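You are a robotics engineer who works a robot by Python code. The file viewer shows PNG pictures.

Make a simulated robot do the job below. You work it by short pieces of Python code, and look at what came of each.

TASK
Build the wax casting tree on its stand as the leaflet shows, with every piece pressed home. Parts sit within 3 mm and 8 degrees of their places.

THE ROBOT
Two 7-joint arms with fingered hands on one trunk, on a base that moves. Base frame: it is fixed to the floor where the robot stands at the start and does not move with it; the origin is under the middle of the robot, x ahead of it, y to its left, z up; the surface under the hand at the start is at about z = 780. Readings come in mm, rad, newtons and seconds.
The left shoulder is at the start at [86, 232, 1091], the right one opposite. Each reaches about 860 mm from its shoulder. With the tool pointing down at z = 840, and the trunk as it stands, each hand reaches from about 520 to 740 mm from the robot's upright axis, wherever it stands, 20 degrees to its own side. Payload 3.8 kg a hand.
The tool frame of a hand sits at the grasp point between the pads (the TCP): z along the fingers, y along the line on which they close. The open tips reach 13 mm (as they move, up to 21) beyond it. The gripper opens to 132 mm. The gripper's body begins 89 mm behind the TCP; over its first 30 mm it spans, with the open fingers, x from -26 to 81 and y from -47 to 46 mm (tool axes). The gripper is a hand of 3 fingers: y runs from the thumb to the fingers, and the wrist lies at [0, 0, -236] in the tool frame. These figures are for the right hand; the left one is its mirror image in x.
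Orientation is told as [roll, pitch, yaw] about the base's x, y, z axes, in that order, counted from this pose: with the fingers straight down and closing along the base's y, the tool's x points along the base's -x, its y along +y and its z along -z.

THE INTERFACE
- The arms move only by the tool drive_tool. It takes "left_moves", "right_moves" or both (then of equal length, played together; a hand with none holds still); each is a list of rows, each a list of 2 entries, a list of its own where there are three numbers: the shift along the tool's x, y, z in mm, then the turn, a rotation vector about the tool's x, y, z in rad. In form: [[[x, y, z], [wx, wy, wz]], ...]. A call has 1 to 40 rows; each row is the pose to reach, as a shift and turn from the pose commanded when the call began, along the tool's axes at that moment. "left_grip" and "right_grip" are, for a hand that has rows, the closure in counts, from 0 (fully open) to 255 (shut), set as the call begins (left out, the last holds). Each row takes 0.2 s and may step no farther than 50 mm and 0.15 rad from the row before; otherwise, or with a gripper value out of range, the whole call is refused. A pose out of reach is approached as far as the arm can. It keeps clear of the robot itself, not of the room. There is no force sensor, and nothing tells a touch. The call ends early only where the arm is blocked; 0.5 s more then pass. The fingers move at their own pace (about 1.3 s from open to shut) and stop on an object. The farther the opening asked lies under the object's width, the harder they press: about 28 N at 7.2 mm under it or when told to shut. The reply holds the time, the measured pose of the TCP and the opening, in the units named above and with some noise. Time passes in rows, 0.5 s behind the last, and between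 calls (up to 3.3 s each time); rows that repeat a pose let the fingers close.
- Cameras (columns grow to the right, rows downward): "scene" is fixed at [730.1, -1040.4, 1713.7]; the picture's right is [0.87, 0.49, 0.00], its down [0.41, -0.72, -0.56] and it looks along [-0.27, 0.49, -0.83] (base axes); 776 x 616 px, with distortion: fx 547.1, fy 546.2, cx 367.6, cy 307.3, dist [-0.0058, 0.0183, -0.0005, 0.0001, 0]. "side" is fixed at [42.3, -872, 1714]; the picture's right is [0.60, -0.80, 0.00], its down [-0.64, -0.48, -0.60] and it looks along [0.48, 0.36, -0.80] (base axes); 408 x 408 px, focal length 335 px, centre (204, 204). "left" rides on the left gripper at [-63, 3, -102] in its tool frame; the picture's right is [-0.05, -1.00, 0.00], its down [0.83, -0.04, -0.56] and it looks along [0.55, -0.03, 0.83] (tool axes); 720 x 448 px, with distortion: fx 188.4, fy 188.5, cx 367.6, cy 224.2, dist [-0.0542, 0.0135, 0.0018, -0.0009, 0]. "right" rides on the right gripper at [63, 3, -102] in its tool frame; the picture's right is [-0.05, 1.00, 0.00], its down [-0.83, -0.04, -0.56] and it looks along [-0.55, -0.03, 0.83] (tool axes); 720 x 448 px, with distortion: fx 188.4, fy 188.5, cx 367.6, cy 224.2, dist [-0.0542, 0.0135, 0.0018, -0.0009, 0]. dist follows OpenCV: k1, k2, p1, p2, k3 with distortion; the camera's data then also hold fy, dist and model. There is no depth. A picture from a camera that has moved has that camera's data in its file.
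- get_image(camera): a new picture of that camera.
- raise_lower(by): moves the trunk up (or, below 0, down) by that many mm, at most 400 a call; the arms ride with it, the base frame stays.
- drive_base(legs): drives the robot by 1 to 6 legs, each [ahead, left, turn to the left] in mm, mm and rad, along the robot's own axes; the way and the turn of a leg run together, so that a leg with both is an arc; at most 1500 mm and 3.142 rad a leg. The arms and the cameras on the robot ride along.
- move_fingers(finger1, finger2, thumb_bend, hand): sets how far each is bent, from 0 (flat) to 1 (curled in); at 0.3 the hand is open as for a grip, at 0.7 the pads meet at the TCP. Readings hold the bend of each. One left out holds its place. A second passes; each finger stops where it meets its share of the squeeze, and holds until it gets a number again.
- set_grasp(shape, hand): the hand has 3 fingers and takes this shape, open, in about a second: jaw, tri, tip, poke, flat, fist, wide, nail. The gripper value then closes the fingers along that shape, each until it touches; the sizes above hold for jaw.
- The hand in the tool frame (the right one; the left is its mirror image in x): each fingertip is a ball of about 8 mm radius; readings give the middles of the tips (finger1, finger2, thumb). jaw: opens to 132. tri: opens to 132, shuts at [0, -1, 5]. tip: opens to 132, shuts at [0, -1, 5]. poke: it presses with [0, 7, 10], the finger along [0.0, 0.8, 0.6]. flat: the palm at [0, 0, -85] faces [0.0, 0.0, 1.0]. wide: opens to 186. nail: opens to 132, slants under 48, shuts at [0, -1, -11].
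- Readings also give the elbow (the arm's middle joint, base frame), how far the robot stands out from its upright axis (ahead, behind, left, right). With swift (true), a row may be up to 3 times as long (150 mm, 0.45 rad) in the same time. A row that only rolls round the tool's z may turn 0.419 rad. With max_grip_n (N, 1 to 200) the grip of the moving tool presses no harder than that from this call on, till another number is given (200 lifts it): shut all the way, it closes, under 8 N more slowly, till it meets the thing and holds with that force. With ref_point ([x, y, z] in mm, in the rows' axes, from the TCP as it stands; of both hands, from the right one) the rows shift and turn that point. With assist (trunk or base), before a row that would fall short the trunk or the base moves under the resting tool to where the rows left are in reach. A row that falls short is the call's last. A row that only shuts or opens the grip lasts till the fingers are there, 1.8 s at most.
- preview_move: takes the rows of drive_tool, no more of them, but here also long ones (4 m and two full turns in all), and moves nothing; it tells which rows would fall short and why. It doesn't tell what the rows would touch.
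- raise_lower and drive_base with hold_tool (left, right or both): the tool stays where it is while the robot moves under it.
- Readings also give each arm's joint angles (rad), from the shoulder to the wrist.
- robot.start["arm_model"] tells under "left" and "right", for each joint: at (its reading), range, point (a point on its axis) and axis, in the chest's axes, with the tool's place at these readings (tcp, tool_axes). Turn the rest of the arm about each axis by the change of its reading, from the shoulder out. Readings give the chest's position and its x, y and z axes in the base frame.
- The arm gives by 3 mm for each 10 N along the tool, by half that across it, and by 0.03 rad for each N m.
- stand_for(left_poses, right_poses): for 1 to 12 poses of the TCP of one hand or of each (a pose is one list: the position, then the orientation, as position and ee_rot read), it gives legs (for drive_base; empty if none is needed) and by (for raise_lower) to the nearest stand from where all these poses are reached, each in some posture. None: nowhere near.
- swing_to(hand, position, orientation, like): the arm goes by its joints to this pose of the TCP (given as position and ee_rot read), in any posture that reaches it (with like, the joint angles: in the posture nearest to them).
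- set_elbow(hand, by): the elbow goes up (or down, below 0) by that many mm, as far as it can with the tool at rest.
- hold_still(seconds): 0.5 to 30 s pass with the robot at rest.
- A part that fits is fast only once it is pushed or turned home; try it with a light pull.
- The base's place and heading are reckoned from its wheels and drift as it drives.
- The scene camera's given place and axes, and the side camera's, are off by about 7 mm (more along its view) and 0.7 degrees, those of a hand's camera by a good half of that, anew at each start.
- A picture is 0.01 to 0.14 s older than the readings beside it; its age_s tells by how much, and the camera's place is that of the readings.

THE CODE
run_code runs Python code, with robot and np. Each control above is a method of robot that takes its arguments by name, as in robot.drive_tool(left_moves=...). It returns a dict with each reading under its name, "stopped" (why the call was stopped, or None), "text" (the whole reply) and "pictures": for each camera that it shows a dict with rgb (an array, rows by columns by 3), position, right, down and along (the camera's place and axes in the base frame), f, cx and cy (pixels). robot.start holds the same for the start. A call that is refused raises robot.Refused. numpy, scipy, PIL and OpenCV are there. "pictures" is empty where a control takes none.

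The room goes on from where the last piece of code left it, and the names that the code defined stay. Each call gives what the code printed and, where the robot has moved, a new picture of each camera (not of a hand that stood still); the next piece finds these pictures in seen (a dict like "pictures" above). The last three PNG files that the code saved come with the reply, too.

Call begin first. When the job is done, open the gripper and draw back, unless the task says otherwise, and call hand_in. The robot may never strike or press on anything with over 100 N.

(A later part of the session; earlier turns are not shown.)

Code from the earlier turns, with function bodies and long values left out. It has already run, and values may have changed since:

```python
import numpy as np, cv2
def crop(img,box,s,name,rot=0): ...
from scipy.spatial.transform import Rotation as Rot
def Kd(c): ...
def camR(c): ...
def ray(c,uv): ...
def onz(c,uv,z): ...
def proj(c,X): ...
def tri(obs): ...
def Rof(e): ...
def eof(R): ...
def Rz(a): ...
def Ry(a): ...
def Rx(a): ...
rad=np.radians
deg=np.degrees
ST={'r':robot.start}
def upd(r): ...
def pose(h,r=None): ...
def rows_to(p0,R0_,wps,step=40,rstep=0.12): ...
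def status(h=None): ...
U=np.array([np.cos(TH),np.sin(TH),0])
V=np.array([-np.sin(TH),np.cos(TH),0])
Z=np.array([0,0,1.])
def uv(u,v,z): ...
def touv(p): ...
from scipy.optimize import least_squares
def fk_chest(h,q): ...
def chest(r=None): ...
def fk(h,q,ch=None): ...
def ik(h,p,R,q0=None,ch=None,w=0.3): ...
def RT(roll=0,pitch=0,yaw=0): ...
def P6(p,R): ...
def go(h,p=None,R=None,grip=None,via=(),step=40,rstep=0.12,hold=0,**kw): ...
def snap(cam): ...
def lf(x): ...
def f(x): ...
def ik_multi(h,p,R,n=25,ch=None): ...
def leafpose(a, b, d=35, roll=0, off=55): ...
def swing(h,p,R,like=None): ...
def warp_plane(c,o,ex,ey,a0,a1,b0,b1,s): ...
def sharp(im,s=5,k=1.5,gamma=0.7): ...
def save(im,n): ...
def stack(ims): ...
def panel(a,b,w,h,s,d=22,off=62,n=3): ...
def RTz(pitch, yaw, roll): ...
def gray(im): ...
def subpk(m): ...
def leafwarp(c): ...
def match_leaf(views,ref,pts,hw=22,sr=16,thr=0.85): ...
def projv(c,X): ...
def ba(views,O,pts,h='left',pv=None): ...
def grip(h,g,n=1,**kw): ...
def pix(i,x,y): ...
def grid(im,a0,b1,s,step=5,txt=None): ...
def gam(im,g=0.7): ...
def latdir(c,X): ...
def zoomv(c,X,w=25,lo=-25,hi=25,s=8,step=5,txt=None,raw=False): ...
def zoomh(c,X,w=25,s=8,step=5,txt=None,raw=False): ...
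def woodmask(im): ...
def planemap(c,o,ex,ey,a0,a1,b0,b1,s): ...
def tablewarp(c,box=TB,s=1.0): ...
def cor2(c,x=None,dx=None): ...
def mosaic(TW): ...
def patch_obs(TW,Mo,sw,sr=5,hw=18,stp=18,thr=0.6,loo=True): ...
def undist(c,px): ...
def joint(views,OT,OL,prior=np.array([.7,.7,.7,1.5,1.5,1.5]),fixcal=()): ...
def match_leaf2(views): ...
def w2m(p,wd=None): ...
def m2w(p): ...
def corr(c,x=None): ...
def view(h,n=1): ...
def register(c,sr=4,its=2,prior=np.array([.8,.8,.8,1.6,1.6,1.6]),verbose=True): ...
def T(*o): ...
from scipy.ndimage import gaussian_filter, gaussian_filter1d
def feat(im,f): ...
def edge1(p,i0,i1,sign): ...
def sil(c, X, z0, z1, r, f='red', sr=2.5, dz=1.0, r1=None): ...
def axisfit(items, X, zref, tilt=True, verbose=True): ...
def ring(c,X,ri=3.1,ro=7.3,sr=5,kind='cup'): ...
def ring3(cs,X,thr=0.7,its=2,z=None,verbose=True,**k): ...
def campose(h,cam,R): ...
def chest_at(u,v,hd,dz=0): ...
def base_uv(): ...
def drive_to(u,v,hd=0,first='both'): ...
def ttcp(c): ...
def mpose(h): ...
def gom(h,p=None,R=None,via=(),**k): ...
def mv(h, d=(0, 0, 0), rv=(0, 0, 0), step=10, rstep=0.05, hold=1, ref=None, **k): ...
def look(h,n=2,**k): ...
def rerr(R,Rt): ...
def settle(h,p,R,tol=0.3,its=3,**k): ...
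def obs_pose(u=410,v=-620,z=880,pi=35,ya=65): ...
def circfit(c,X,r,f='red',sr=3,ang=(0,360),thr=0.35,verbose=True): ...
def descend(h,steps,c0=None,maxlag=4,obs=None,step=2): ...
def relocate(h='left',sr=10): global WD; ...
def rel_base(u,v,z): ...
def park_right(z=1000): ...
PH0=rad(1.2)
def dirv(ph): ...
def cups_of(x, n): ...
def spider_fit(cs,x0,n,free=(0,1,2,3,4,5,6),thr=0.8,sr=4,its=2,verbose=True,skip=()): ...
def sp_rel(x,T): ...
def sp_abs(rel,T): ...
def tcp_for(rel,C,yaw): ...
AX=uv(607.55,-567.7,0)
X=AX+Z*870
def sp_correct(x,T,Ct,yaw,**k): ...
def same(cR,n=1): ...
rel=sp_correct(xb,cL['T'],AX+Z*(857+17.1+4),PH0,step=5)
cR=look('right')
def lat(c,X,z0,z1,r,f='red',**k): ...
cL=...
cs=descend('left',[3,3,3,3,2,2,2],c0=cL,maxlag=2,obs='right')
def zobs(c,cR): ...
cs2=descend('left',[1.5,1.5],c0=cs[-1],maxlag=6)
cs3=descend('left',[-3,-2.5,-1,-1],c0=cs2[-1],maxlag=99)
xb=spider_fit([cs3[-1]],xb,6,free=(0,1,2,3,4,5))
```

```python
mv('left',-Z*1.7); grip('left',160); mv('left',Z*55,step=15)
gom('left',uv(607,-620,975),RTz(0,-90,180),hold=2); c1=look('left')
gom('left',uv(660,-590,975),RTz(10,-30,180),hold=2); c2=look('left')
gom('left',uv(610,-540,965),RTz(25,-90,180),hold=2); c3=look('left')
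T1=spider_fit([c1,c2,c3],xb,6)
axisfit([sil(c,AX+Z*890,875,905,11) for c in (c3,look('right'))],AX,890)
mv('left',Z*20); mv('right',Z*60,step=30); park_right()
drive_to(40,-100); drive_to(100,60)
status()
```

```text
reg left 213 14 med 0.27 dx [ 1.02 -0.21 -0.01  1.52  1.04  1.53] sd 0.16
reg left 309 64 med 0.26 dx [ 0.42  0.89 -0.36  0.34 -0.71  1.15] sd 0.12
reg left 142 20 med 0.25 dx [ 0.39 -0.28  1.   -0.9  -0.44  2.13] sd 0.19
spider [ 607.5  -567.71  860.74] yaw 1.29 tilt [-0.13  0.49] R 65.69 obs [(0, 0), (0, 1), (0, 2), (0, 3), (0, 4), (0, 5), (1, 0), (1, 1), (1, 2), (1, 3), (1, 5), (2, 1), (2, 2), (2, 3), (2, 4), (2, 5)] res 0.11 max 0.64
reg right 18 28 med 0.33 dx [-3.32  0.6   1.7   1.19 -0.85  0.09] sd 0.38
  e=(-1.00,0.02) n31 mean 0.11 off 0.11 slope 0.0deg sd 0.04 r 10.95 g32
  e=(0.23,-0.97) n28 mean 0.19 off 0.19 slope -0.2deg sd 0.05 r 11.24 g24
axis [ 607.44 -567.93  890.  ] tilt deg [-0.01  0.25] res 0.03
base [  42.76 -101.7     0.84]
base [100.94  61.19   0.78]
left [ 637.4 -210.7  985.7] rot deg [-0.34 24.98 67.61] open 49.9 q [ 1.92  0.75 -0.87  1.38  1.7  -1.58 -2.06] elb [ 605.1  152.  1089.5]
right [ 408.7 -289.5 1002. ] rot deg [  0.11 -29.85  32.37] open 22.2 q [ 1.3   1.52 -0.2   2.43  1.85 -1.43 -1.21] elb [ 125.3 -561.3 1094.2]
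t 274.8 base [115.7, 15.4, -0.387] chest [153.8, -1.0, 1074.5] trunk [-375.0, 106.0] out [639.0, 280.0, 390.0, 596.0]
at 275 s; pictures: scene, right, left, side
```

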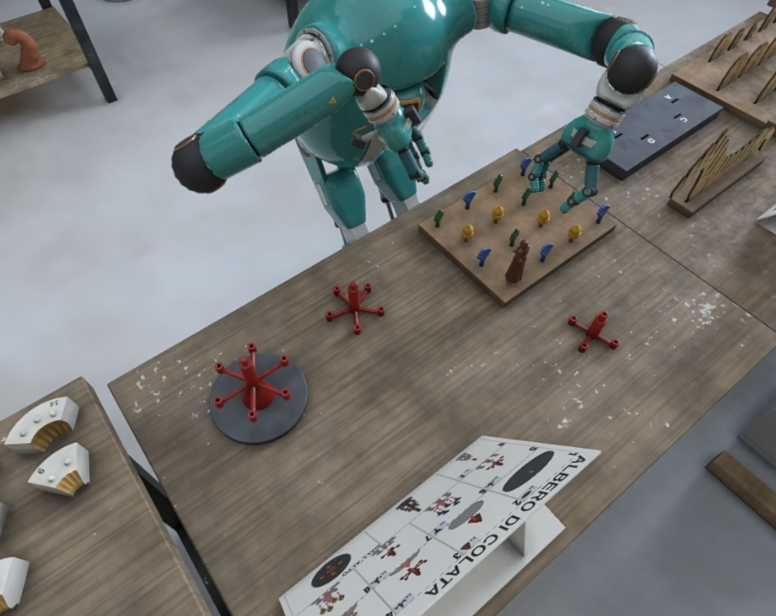

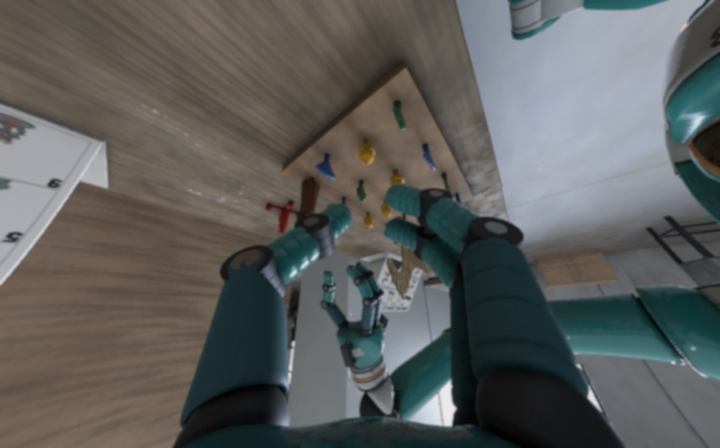

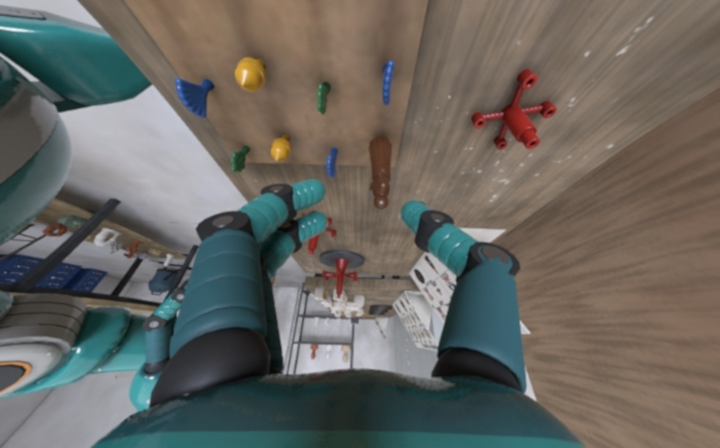

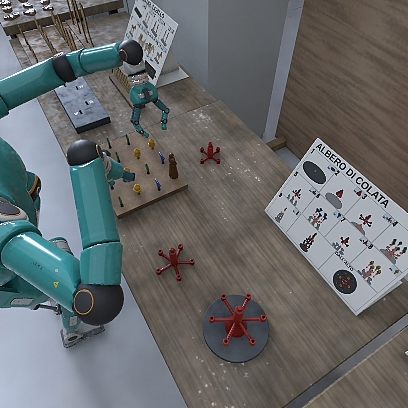

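```python
TVW=[]
for u,pi,ya,ro in [((640,0,960),0,-90,180),((620,120,950),0,-90,180),((660,160,950),0,-30,180),((680,120,950),10,0,180),((720,60,950),20,0,180),((620,200,940),15,20,180),((560,80,930),20,0,180)]:
    q,e,mg=ik('left',m2w(uv(*u)),RTz(pi,ya,ro)); print(q,round(e,2),round(mg,2))
    if e>1: continue
    gom('left',uv(*u),RTz(pi,ya,ro),hold=2); TVW.append(view('left',2))
register(TVW[0],sr=10,its=3,prior=np.array([6,6,6,8,8,8.]))
def top(c,z,s=1.4): return grid(gam(warp_plane(corr(c),Z*z,-V,U,-330,90,440,790,s)),-330,790,s,50)
save(np.vstack([np.hstack([top(c,800,1.2) for c in TVW[i:i+3]]) for i in (0,3)]),'a.png')
```

```text
[ 2.3   0.48 -1.42  1.15  1.86 -1.61 -1.98] 0.0 0.39
[ 2.24  0.86 -1.44  1.58  1.87 -1.56 -1.96] 0.0 0.44
[ 2.23  0.9  -1.48  1.44  1.87 -1.57 -1.09] 0.0 0.43
[ 2.22  0.83 -1.45  1.5   1.69 -1.49 -0.44] 0.0 0.52
[ 2.23  0.67 -1.42  1.38  1.5  -1.44 -0.38] 0.0 0.56
[ 2.23  1.11 -1.48  1.93  1.61 -1.51  0.07] 0.0 0.5
[ 2.27  0.84 -1.46  2.07  1.5  -1.45  0.15] 0.0 0.45
reg left 65 3 med 0.59 dx [3.81 1.99 2.26 0.55 0.98 3.67] sd 0.68
at 286 s; pictures: scene, left, side, a.png
```

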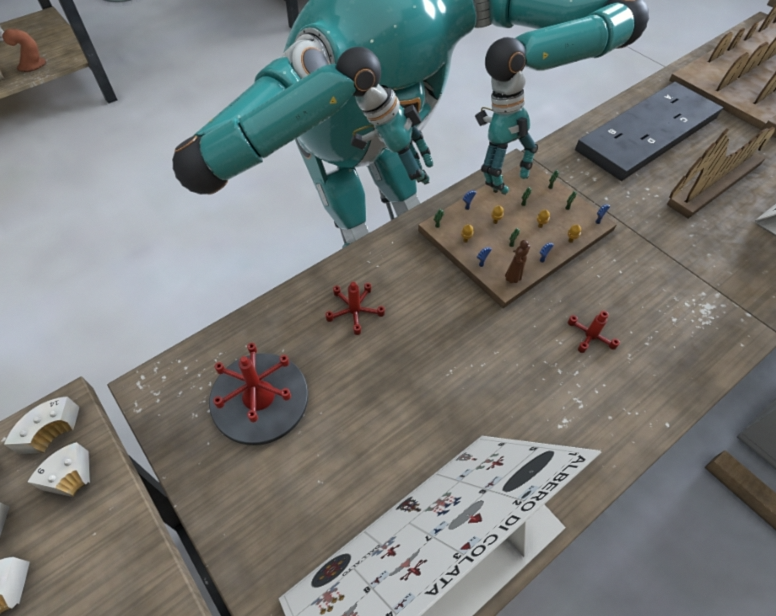

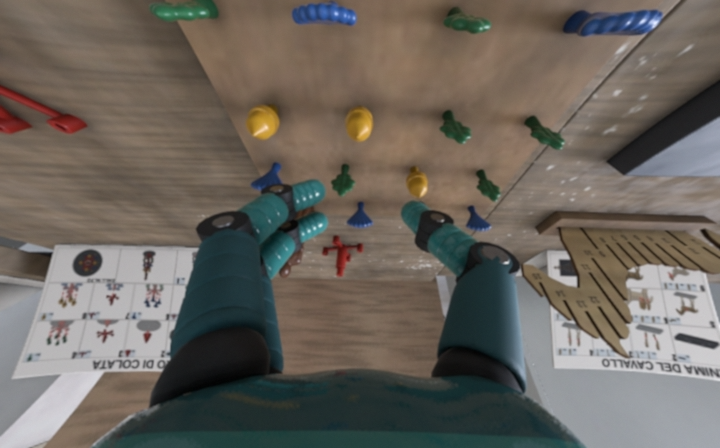

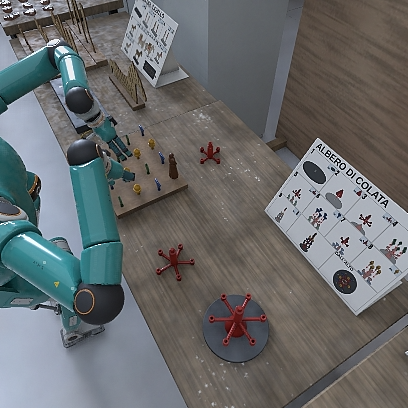

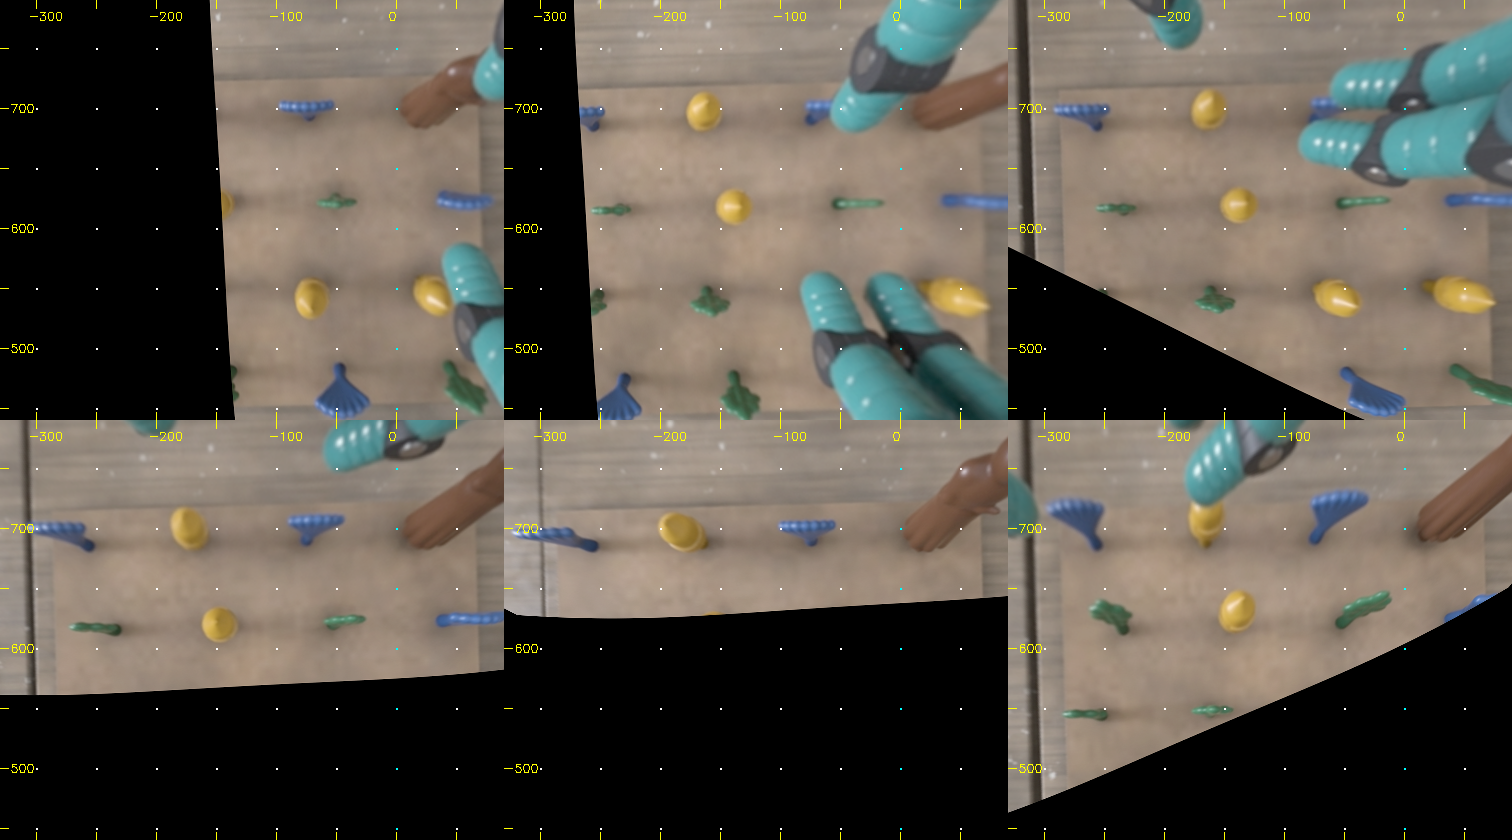

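```python
for c in TVW: c['dx']=np.zeros(6)
def facez(c,X,w=25,lo=-8,hi=62,s=7):
    return grid(gam(warp_plane(corr(c),X*[1,1,0],dirv(PH0),Z,-w,w,X[2]+lo,X[2]+hi,s)),-w,X[2]+hi,s)
c=TVW[-1]
row1=[facez(c,uv(620,50,800)),facez(c,uv(690,72,800)),facez(c,uv(688,163,800)),facez(c,uv(616,232,800))]
row2=[facez(TVW[0],uv(483,-43,800)),facez(TVW[0],uv(481,48,800)),facez(TVW[1],uv(478,138,800)),facez(TVW[1],uv(476,230,800))]
save(np.vstack([np.hstack(row1),np.hstack(row2)]),'a.png')
```

```text
at 286 s; pictures: a.png
```

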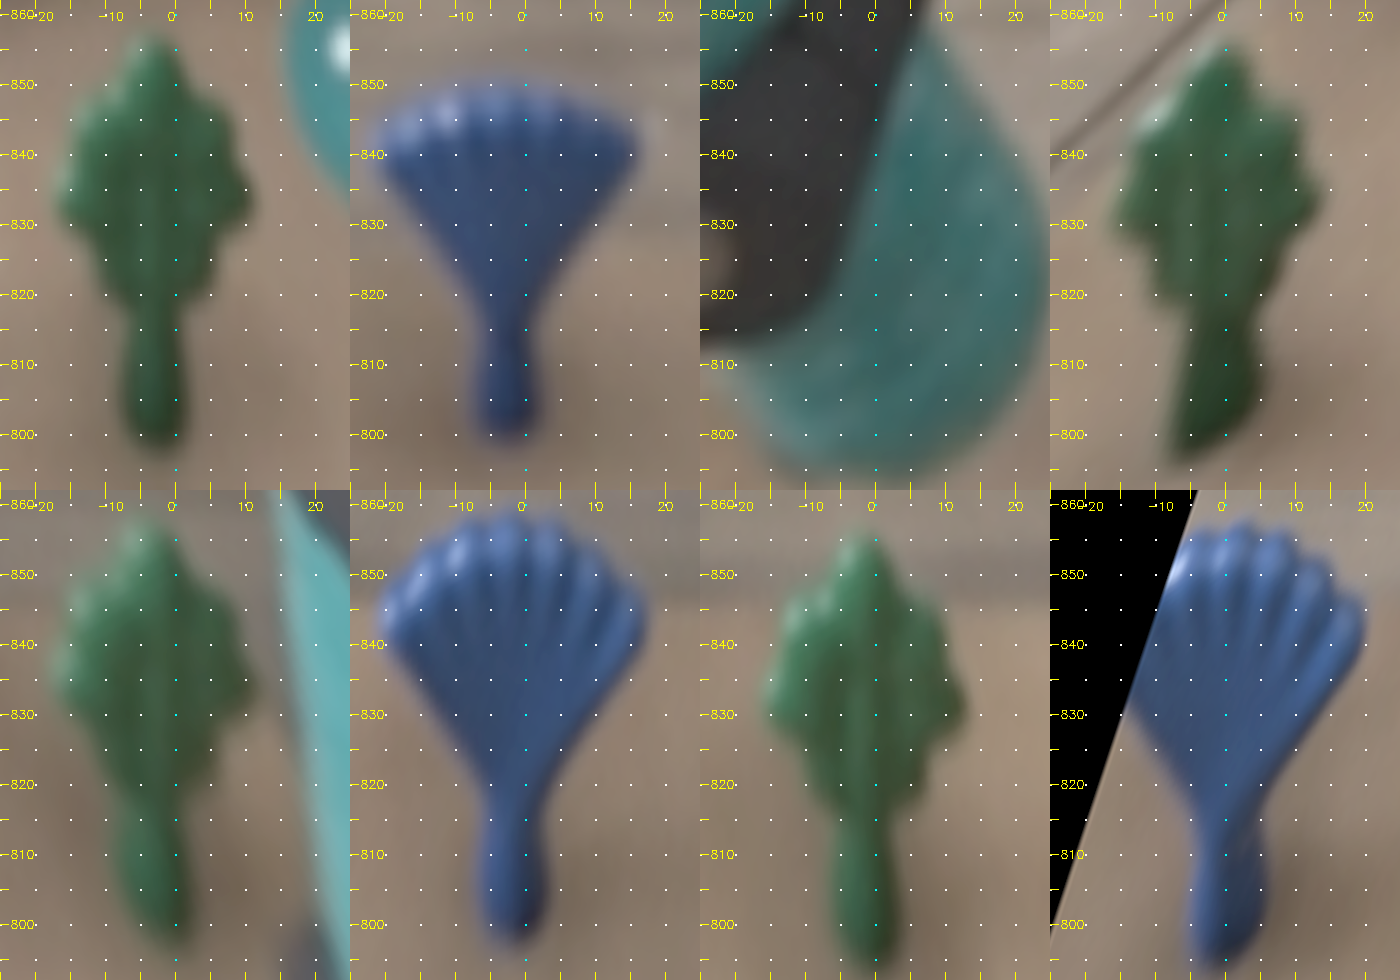

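```python
COL={'leaf':'green','fan':'blue','acorn':'yellow'}
PIECES={'A1':('leaf',483,-41),'A2':('fan',481,50),'A3':('leaf',478,140),'A4':('fan',476,230),'B1':('acorn',552,-20),'B2':('acorn',550,70),'B3':('leaf',548,161),'B4':('leaf',546,251),
'C1':('fan',622,-38),'C2':('leaf',620,52),'C3':('acorn',618,142),'C4':('leaf',616,233),'D2':('fan',690,74),'D3':('acorn',688,164),'D4':('fan',686,255)}
def foot(c,X,f,r=4.6,sr=7,verbose=False):
    # half-disc template of the stem's foot on the side that faces the camera
    cc=corr(c); e,d=latdir(cc,X); s=6; w=r+4+sr
    F=feat(warp_plane(cc,np.array(X,float),e,d,-w,w,-w,w,s),f); n=int((r+4)*s); yy,xx=np.mgrid[-n:n+1,-n:n+1]/s; yy=-yy
    Tm=gaussian_filter(((np.hypot(xx,yy)<r)|((yy>0)&(np.abs(xx)<r))).astype(np.float32),4); mask=(yy<3).astype(np.float32)
    m=np.nan_to_num(cv2.matchTemplate(F,Tm,cv2.TM_CCOEFF_NORMED,mask=mask),nan=-1,posinf=-1,neginf=-1); pk=subpk(m)
    if pk is None: return None,0
    return X+e*((pk[0]+n)/s-w)+d*(w-(pk[1]+n)/s),pk[2]
TP={}
for k,(kind,u,v) in PIECES.items():
    ob=[];X=uv(u,v,801)
    for c in TVW:
        cc=corr(c); px=projv(cc,X[None])[0]; dd=X-cc['position']
        if not(10<px[0]<710 and 10<px[1]<430) or np.linalg.norm(dd[:2])<(0.55 if kind=='acorn' else 0.3)*abs(dd[2]): continue
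        Y,q=foot(c,X,COL[kind])
        if q>0.9: ob.append((cc,projv(cc,Y[None])[0]))
    if len(ob)>=2:
        Y,e=tri(ob); print(k,kind,len(ob),touv(Y),np.abs(e).max(),touv(np.mean([onz(c,p,801) for c,p in ob],0))); TP[k]=Y
    else: print(k,len(ob),[touv(onz(c,p,801)) for c,p in ob])
```

```text
A1 leaf 2 [482.6  -39.49 803.17] 1.3 [481.38 -40.77 801.  ]
A2 fan 2 [480.36  50.79 802.85] 0.8 [479.31  50.31 801.  ]
A3 leaf 2 [478.57 139.13 801.35] 2.0 [478.4  139.09 801.  ]
A4 fan 2 [475.67 230.46 800.98] 0.3 [475.66 230.43 801.  ]
B1 1 [array([552.22, -18.98, 801.  ])]
B2 0 []
B3 1 [array([548.21, 161.84, 801.  ])]
B4 leaf 3 [545.28 251.16 802.13] 1.0 [545.39 251.78 801.  ]
C1 fan 4 [622.92 -36.05 802.63] 0.4 [623.36 -37.24 801.  ]
C2 leaf 4 [620.79  53.49 802.32] 0.7 [621.19  52.95 801.  ]
C3 1 [array([619.4, 144.6, 801. ])]
C4 leaf 3 [615.08 232.83 803.28] 0.8 [616. 234. 801.]
D2 fan 4 [689.58  76.21 802.78] 0.6 [690.75  75.79 801.  ]
D3 0 []
D4 fan 5 [684.5  255.31 802.44] 0.9 [685.39 256.16 801.  ]
at 286 s; pictures: none, as the robot has not moved
```

```python
ZF=802.4
def gridpos(k,g):
    i='ABCD'.index(k[0]); j=int(k[1])-1
    return uv(g[0],g[1],ZF)+dirv(g[2]+np.pi/2)*i*g[3]-dirv(g[2])*(j*g[4]+(i%2)*g[5])
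sG=least_squares(lambda g:np.concatenate([(gridpos(k,g)-X)[:2] for k,X in TP.items()]),[482,-40,PH0,70,90,20]); TG=sG.x; print(TG,deg(TG[2]),np.abs(sG.fun).max())
RG=RTz(20,-90+deg(PH0),180)
def lookfree(h='left',n=2):
    c=view(h,n); 
    # average the two independent noisy heights (camera place, TCP reading)
    p,R=ttcp(c); dz=(c['tcp'][0][2]-p[2])/2; c['dx'][:3]=camR(c).T@(Z*dz); c['T']=ttcp(c); return c
def align_piece(X,kind,off,R,its=3,tol=0.4,dz=0,sr=7,r=4.6):
    # brings the TCP to foot+off(+dz); returns the foot as last seen and the view
    for i in range(its):
        c=lookfree(); Y,q=foot(c,X,COL[kind],sr=sr,r=r)
        if q<0.8: print(' foot not found',q); return None,c
        X=Y; e=X+off+Z*dz-c['T'][0]; er=Rot.from_matrix(R@c['T'][1].T).as_rotvec()
        print(' foot',touv(X),'q %.2f'%q,'err',touv(e),deg(touv(er)))
        t=touv(e)
        if (abs(t[0])<tol and abs(t[1])<2.2*tol and abs(t[2])<2.5*tol) or i==its-1: break
        mv('left',e,er if np.linalg.norm(er)>0.008 else np.zeros(3),hold=2)
    return X,c
OFF={'leaf':uv(0,1.5,38.8)}
X=gridpos('A1',TG)
gom('left',uv(600,0,960),RG); drive_to(20,-100); grip('left',212)
gom('left',X+OFF['leaf']+Z*45,RG,hold=2); status('left')
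X,c=align_piece(X,'leaf',OFF['leaf'],RG,dz=40,its=2)
```

```text
[482.94 -39.54   0.03  69.88  89.71  20.19] 1.5228314173541928 0.9260784337503516
base [  23.5  -104.43    1.07]
  short by [-1.96 -3.25  0.  ] 0.19003801078129579 
left [ 426.8 -228.2  886.2] rot deg [-0.06 20.17 68.3 ] open 21.2 q [ 1.77  1.07 -1.04  1.99  1.69 -1.36 -1.82] elb [ 466.7  144.2 1070.3]
t 294.1 base [-20.6, -108.3, -0.382] chest [18.3, -121.9, 1068.9] trunk [-369.0, 112.0] out [524.0, 280.0, 481.0, 596.0]
 foot [483.82 -39.75 802.4 ] q 0.98 err [ 0.56  3.24 -4.97] [ 0.08  0.09 -0.2 ]
 foot [484.44 -39.23 802.4 ] q 0.98 err [-0.84 -0.87  0.44] [0.14 0.03 0.01]
at 295 s; pictures: scene, right, left, side
```

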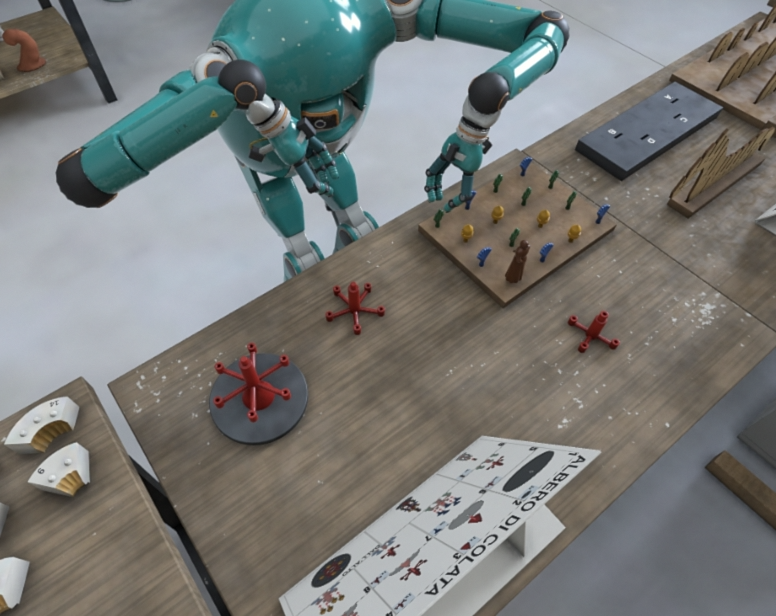

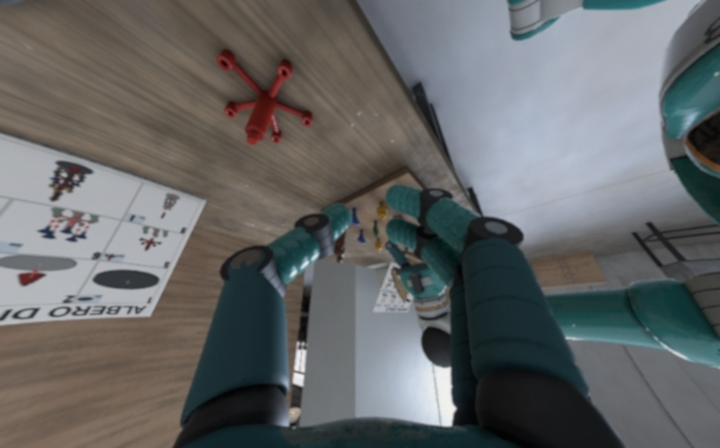

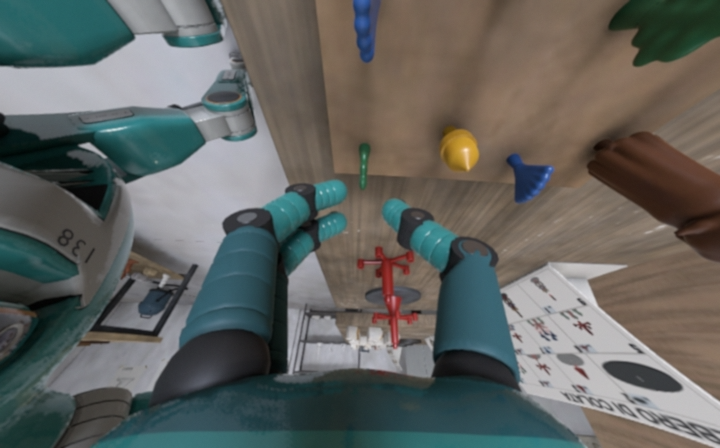

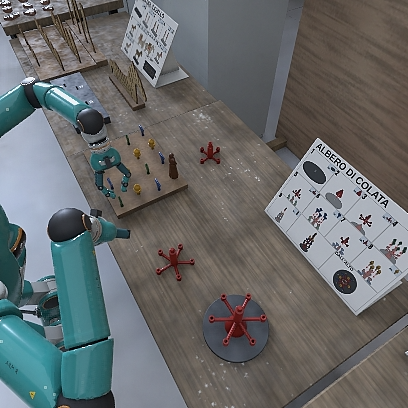

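```python
mv('left',uv(-0.5,-0.5,-39.6),step=12)
X,c=align_piece(X,'leaf',OFF['leaf'],RG,its=3,sr=4)
def near(c,box=(315,150,415,250),s=6): return gam(cv2.resize(c['rgb'][box[1]:box[3],box[0]:box[2]],None,fx=s,fy=s,interpolation=cv2.INTER_CUBIC))
save(near(c),'a.png'); cpre=c
```

```text
foot [483.77 -39.19 802.4 ] q 0.98 err [-0.34 -1.57 -0.83] [0.1  0.09 0.06]
 foot [483.1 -38.8 802.4] q 0.98 err [ 1.13 -0.32  0.9 ] [0.06 0.07 0.  ]
 foot [483.34 -40.11 802.4 ] q 0.98 err [-0.5  -0.5  -0.16] [ 0.13 -0.03 -0.02]
at 297 s; pictures: scene, left, side, a.png
```

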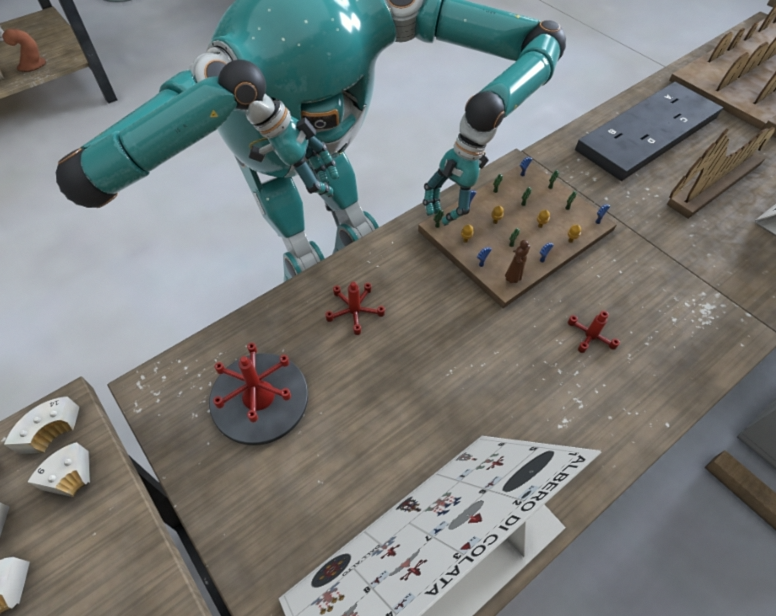

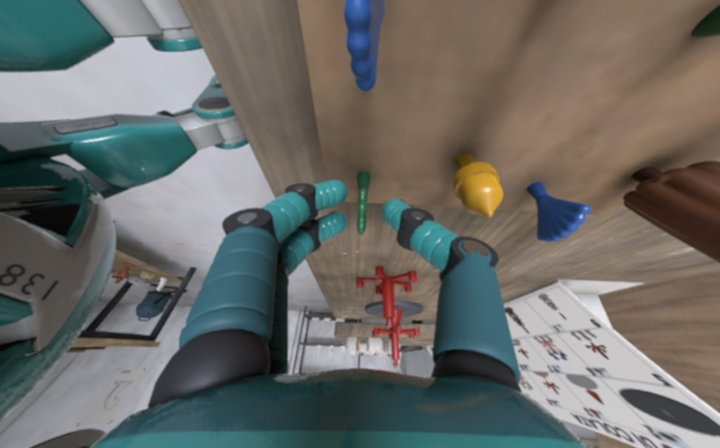

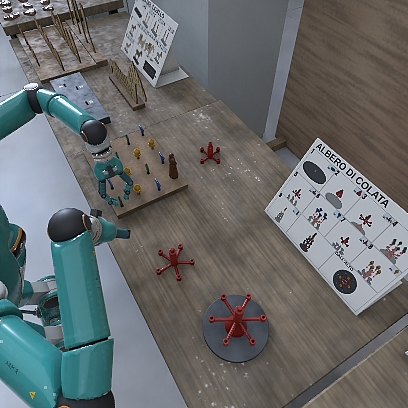

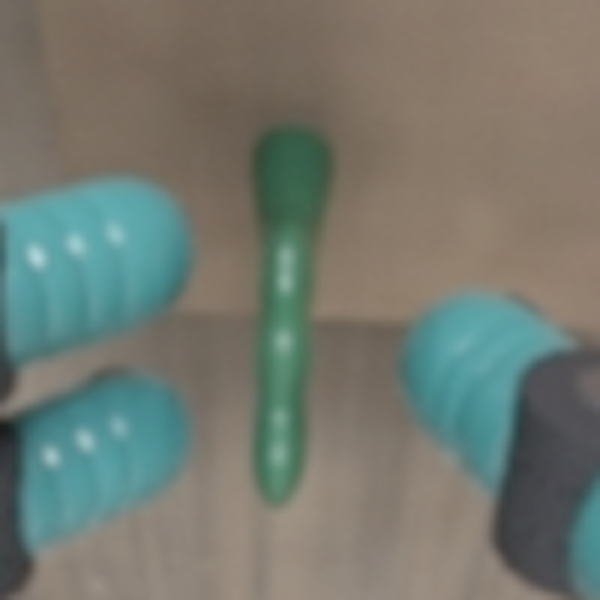

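```python
OFF['leaf']=uv(-0.6,1.5,38.8)
X,c=align_piece(X,'leaf',OFF['leaf'],RG,its=3,sr=4); cpre=c
r=grip('left',255,max_grip_n=15); r=upd(robot.hold_still(seconds=0.5)); print(r['left_opening'],r['left_fingertips'])
c1=lookfree()
mv('left',Z*6,step=2); c2=lookfree(); print(touv(c2['T'][0]-c1['T'][0]))
mv('left',Z*24,step=4); c3=lookfree(); print(touv(c3['T'][0]-c1['T'][0]),ST['r']['left_opening'])
save(np.hstack([near(k,(330,145,400,245),5) for k in (cpre,c1,c2,c3)]),'a.png')
```

```text
foot [483.3  -40.11 802.4 ] q 0.99 err [-1.13 -0.5  -0.16] [ 0.13 -0.03 -0.02]
 foot [483.47 -39.4  802.4 ] q 0.99 err [-0.5   0.32 -0.11] [ 0.14  0.01 -0.02]
 foot [483.78 -39.39 802.4 ] q 0.98 err [ 0.39 -0.25 -0.26] [ 0.08  0.07 -0.  ]
1.3 [[-12.3, 8.4, 5.0], [11.7, 8.1, 5.5], [0.1, -8.5, 4.8]]
[-0.01  0.27  5.92]
[-0.32 -0.77 30.9 ] 1.3
at 303 s; pictures: scene, left, side, a.png
```

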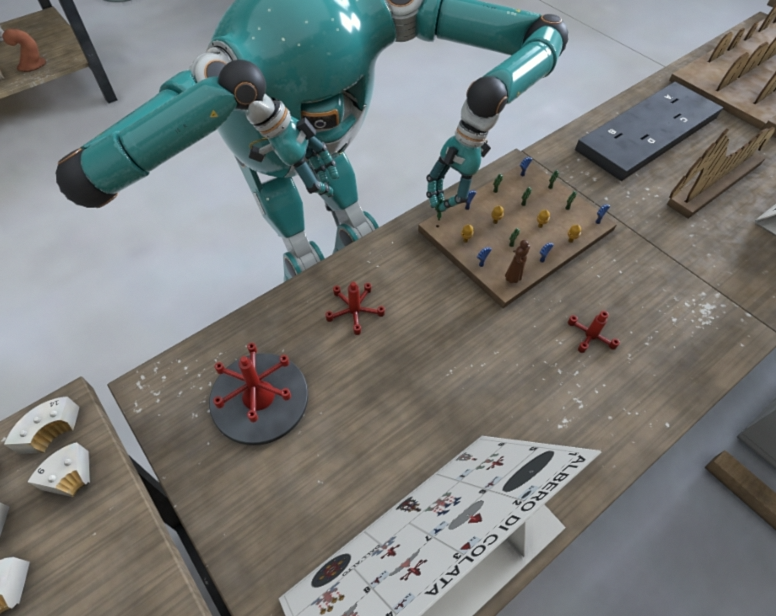

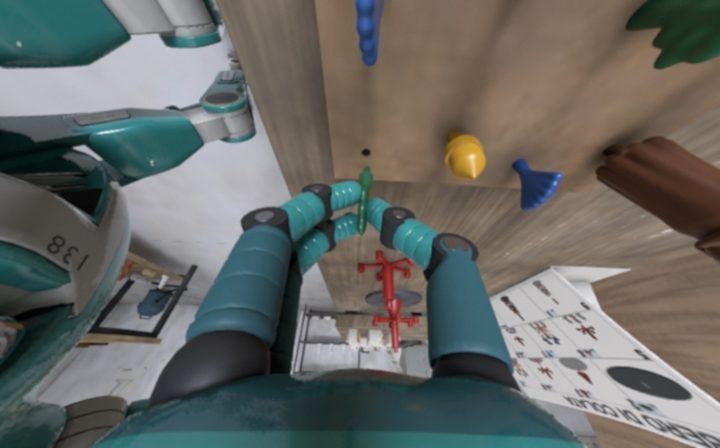

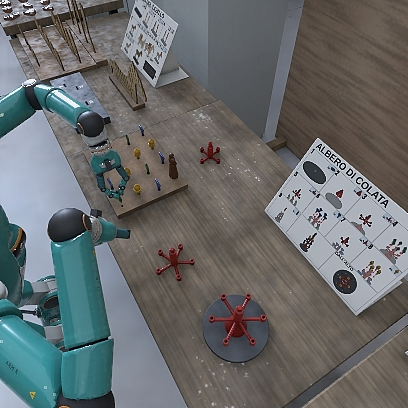

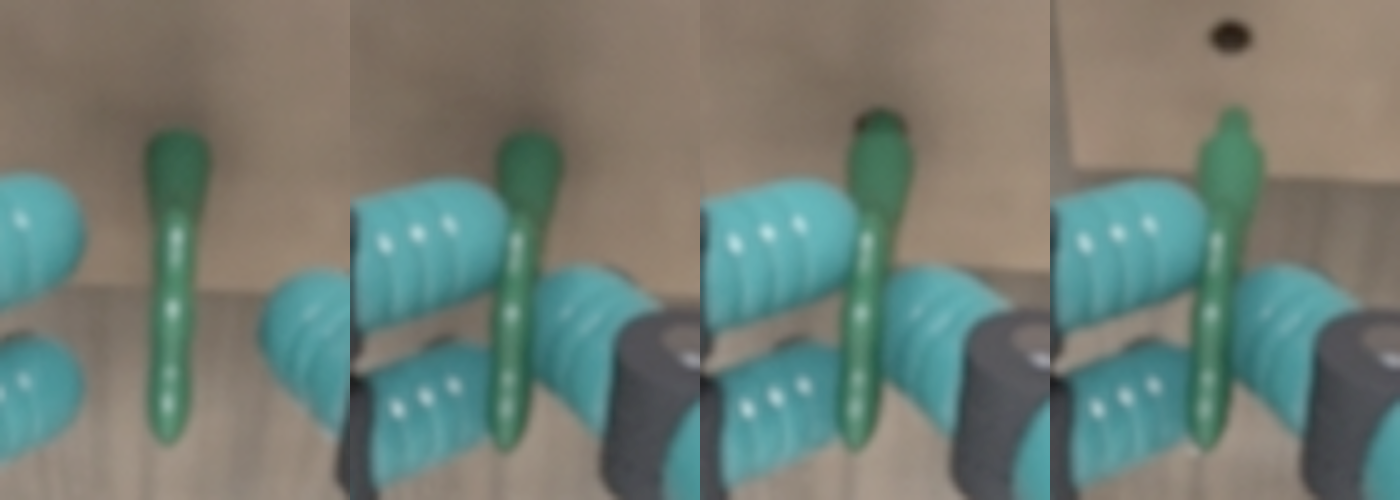

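```python
OFF['leaf']=uv(0.2,1.5,38.8)
CUP1=cups_of(np.r_[607.5,-567.75,861,rad(1.27),0,0,65.8],6)[0]
def obs_for(Pt,az=10,ucam=415,dz=35,pi=35,side=50):
    t=touv(Pt); v=t[1]-(t[0]-ucam)*np.tan(rad(az)); return obs_pose(ucam,v,t[2]+dz,pi,az+side)
def to_tree(zsafe):
    p,R=mpose('left'); gom('left',p*[1,1,0]+Z*zsafe,RG,step=25)
    bu,bv,_=base_uv()
    if bu>60: drive_to(40,bv-60)
    drive_to(40,-540)
tgt=CUP1[1]; print(touv(tgt))
to_tree(995)
hov=tgt+OFF['leaf']+Z*25
gom('left',hov*[1,1,0]+Z*995,RG,hold=1); relocate()
p,Ro=obs_for(tgt); print(touv(p),ik('right',m2w(p),Ro)); gom('right',p,Ro,via=[(p+Z*60,Ro)],hold=2)
gom('left',hov,RG,step=15,hold=2)
cL=look('left'); cR=look('right'); print(touv(cL['T'][0]-hov))
save(np.hstack([zoomv(cR,tgt,30,-25,85,8),zoomv(cL,tgt,30,-25,85,8)]),'a.png')
```

```text
[ 665.2  -599.38  861.  ]
base [  42.21 -546.32    0.15]
relocate: shift [-6.1  -8.04  1.15] rot mrad [ 0.24 -0.85 -7.53] sd 0.18
 WD [-8.74 -4.35 -6.31]
[ 472.65 -549.64  848.58] (array([ 1.66,  1.03, -1.16,  2.3 ,  1.09, -1.1 , -0.9 ]), np.float64(0.003989602268712342), np.float64(0.21193983144164985))
  short by [-3.2  1.3  0.3] 0.24418859414848088 
reg left 154 12 med 0.26 dx [ 1.44 -0.09  0.67  1.74 -1.56  3.49] sd 0.17
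reg right 3 22 med 0.26 dx [-1.36  1.97  0.94 -1.23  0.04 -0.68] sd 0.79
[-1.17  0.36  0.48]
at 314 s; pictures: scene, right, left, side, a.png
```

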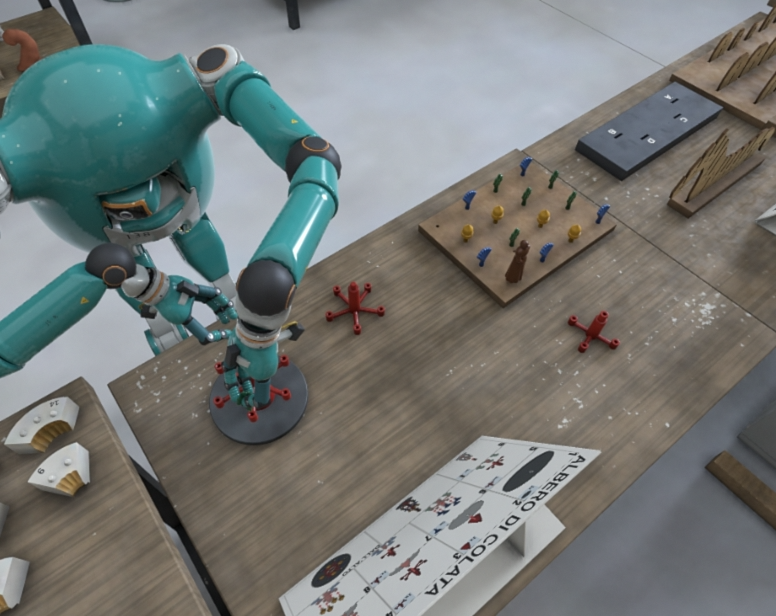

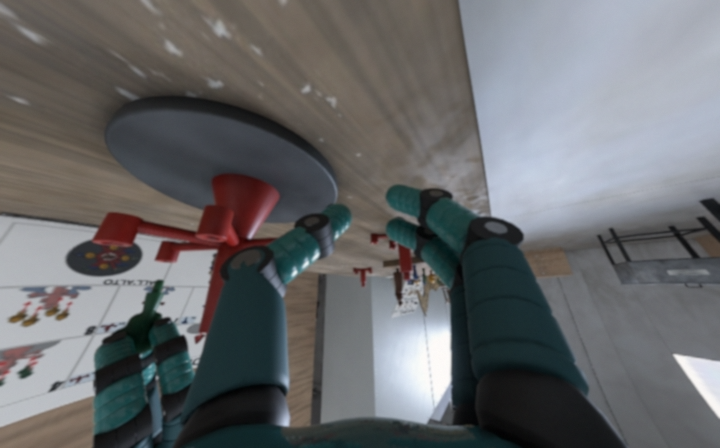

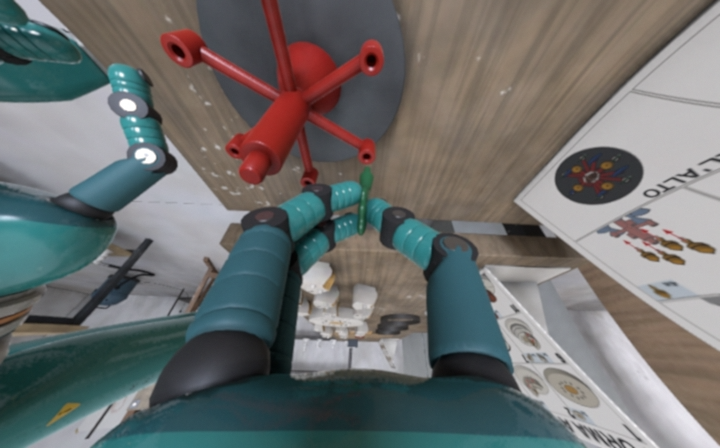

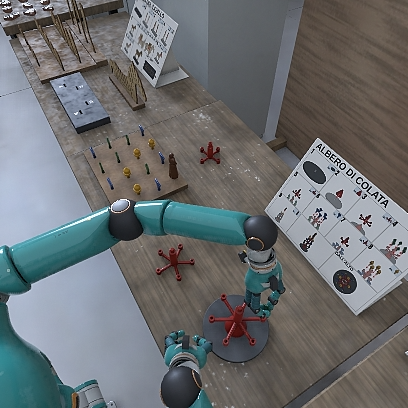

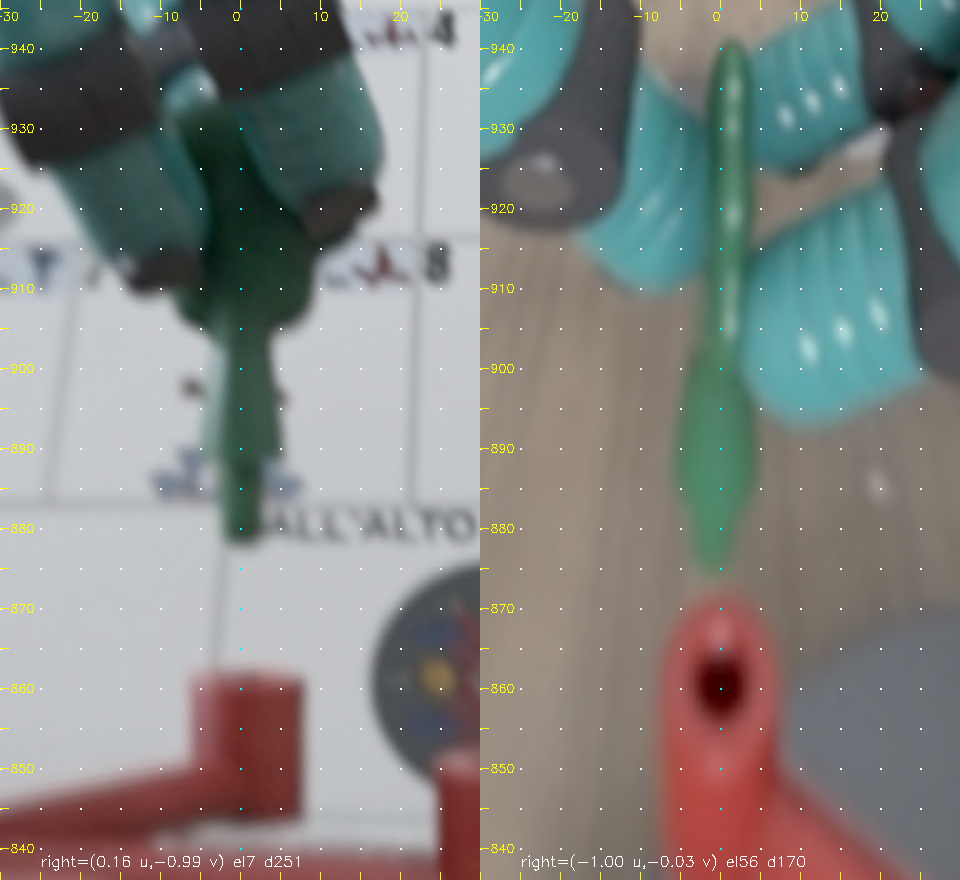

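```python
def solve2(e1,d1,e2,d2):
    x=np.linalg.solve(np.array([e1[:2],e2[:2]]),[d1,d2]); return np.array([x[0],x[1],0])
def cen(c,X,z0,z1,f,w=6,x0=0.):
    # centre of a coloured bar between its half-height flanks
    cc=corr(c); e,d=latdir(cc,X); s=10
    F=feat(warp_plane(cc,np.array([X[0],X[1],0.]),e,Z,x0-w,x0+w,z0,z1,s),f).mean(0); F=gaussian_filter1d(F,2)
    k=15+np.argmax(F[15:-15]); lo=F[:k].min();hi=F[k:].min()
    a=k
    while a>0 and F[a]>(F[k]+lo)/2: a-=1
    b=k
    while b<len(F)-1 and F[b]>(F[k]+hi)/2: b+=1
    return x0+(a+b)/2/s-w,(b-a)/s,F[k]-max(lo,hi)
def meas(cL,cR,tgt,ztip,kind,show=True,zoom=True):
    f=COL[kind]; eL,_=latdir(corr(cL),tgt); eR,_=latdir(corr(cR),tgt)
    Y,q=ring(cL,tgt,sr=3); cupL=(Y-tgt)@eL if q>0.8 else np.nan
    o,_=sil(cR,tgt,tgt[2]-7,tgt[2]-2.5,7,'red'); cupR=np.median(o[:,1]) if len(o) else np.nan
    pL=cen(cL,tgt,ztip,ztip+4,f); pR=cen(cR,tgt,ztip+1.5,ztip+6,f); pR2=cen(cR,tgt,ztip+1.5,ztip+6,'dark')
    sL=cen(cL,tgt,ztip+10,ztip+15,f,8); sR=cen(cR,tgt,ztip+12,ztip+18,f,8); nR=cen(cR,tgt,ztip+20,ztip+25,f,8)
    print('L: cup %.2f(q%.2f) peg'%(cupL,q),np.array(pL),'stem',np.array(sL),'| R: cup %.2f peg'%cupR,np.array(pR),'dark',np.array(pR2),'stem',np.array(sR),'neck',np.array(nR))
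    if show: save(np.hstack([zoomv(cR,tgt,20,-20,72,9),zoomv(cL,tgt,20,-20,72,9)]),'a.png')
    return dict(eL=eL,eR=eR,cupL=cupL,cupR=cupR,pL=pL[0],pR=pR[0],pR2=pR2[0],sL=sL[0],sR=sR[0])
m=meas(cL,cR,tgt,878,'leaf',False)
d=solve2(m['eL'],1.1,m['eR'],0.8)
mv('left',d-Z*12.5,V*rad(3.2),ref=tgt+Z*17,step=5,hold=2)
cL=look('left'); cR=look('right'); m=meas(cL,cR,tgt,865.5,'leaf')
```

```text
L: cup 0.06(q0.95) peg [-0.85  5.5  59.6 ] stem [-0.6   9.4  59.56] | R: cup 0.77 peg [-0.45  4.9  23.15] dark [ 0.25  5.1  89.61] stem [-0.35  9.1  23.39] neck [-0.4   7.6  19.95]
reg left 151 7 med 0.18 dx [ 1.27 -0.4   0.66  0.2  -0.72  2.63] sd 0.17
reg right 19 19 med 0.35 dx [-1.8   2.05  2.35 -1.99 -1.44 -0.42] sd 0.35
L: cup 0.11(q0.84) peg [-0.5   4.4  68.44] stem [-0.75  9.3  62.97] | R: cup 0.43 peg [ 0.6   4.2  16.96] dark [  1.35   4.9  138.15] stem [ 0.7   9.2  24.93] neck [ 0.95  7.5  17.68]
at 316 s; pictures: scene, left, side, a.png
```

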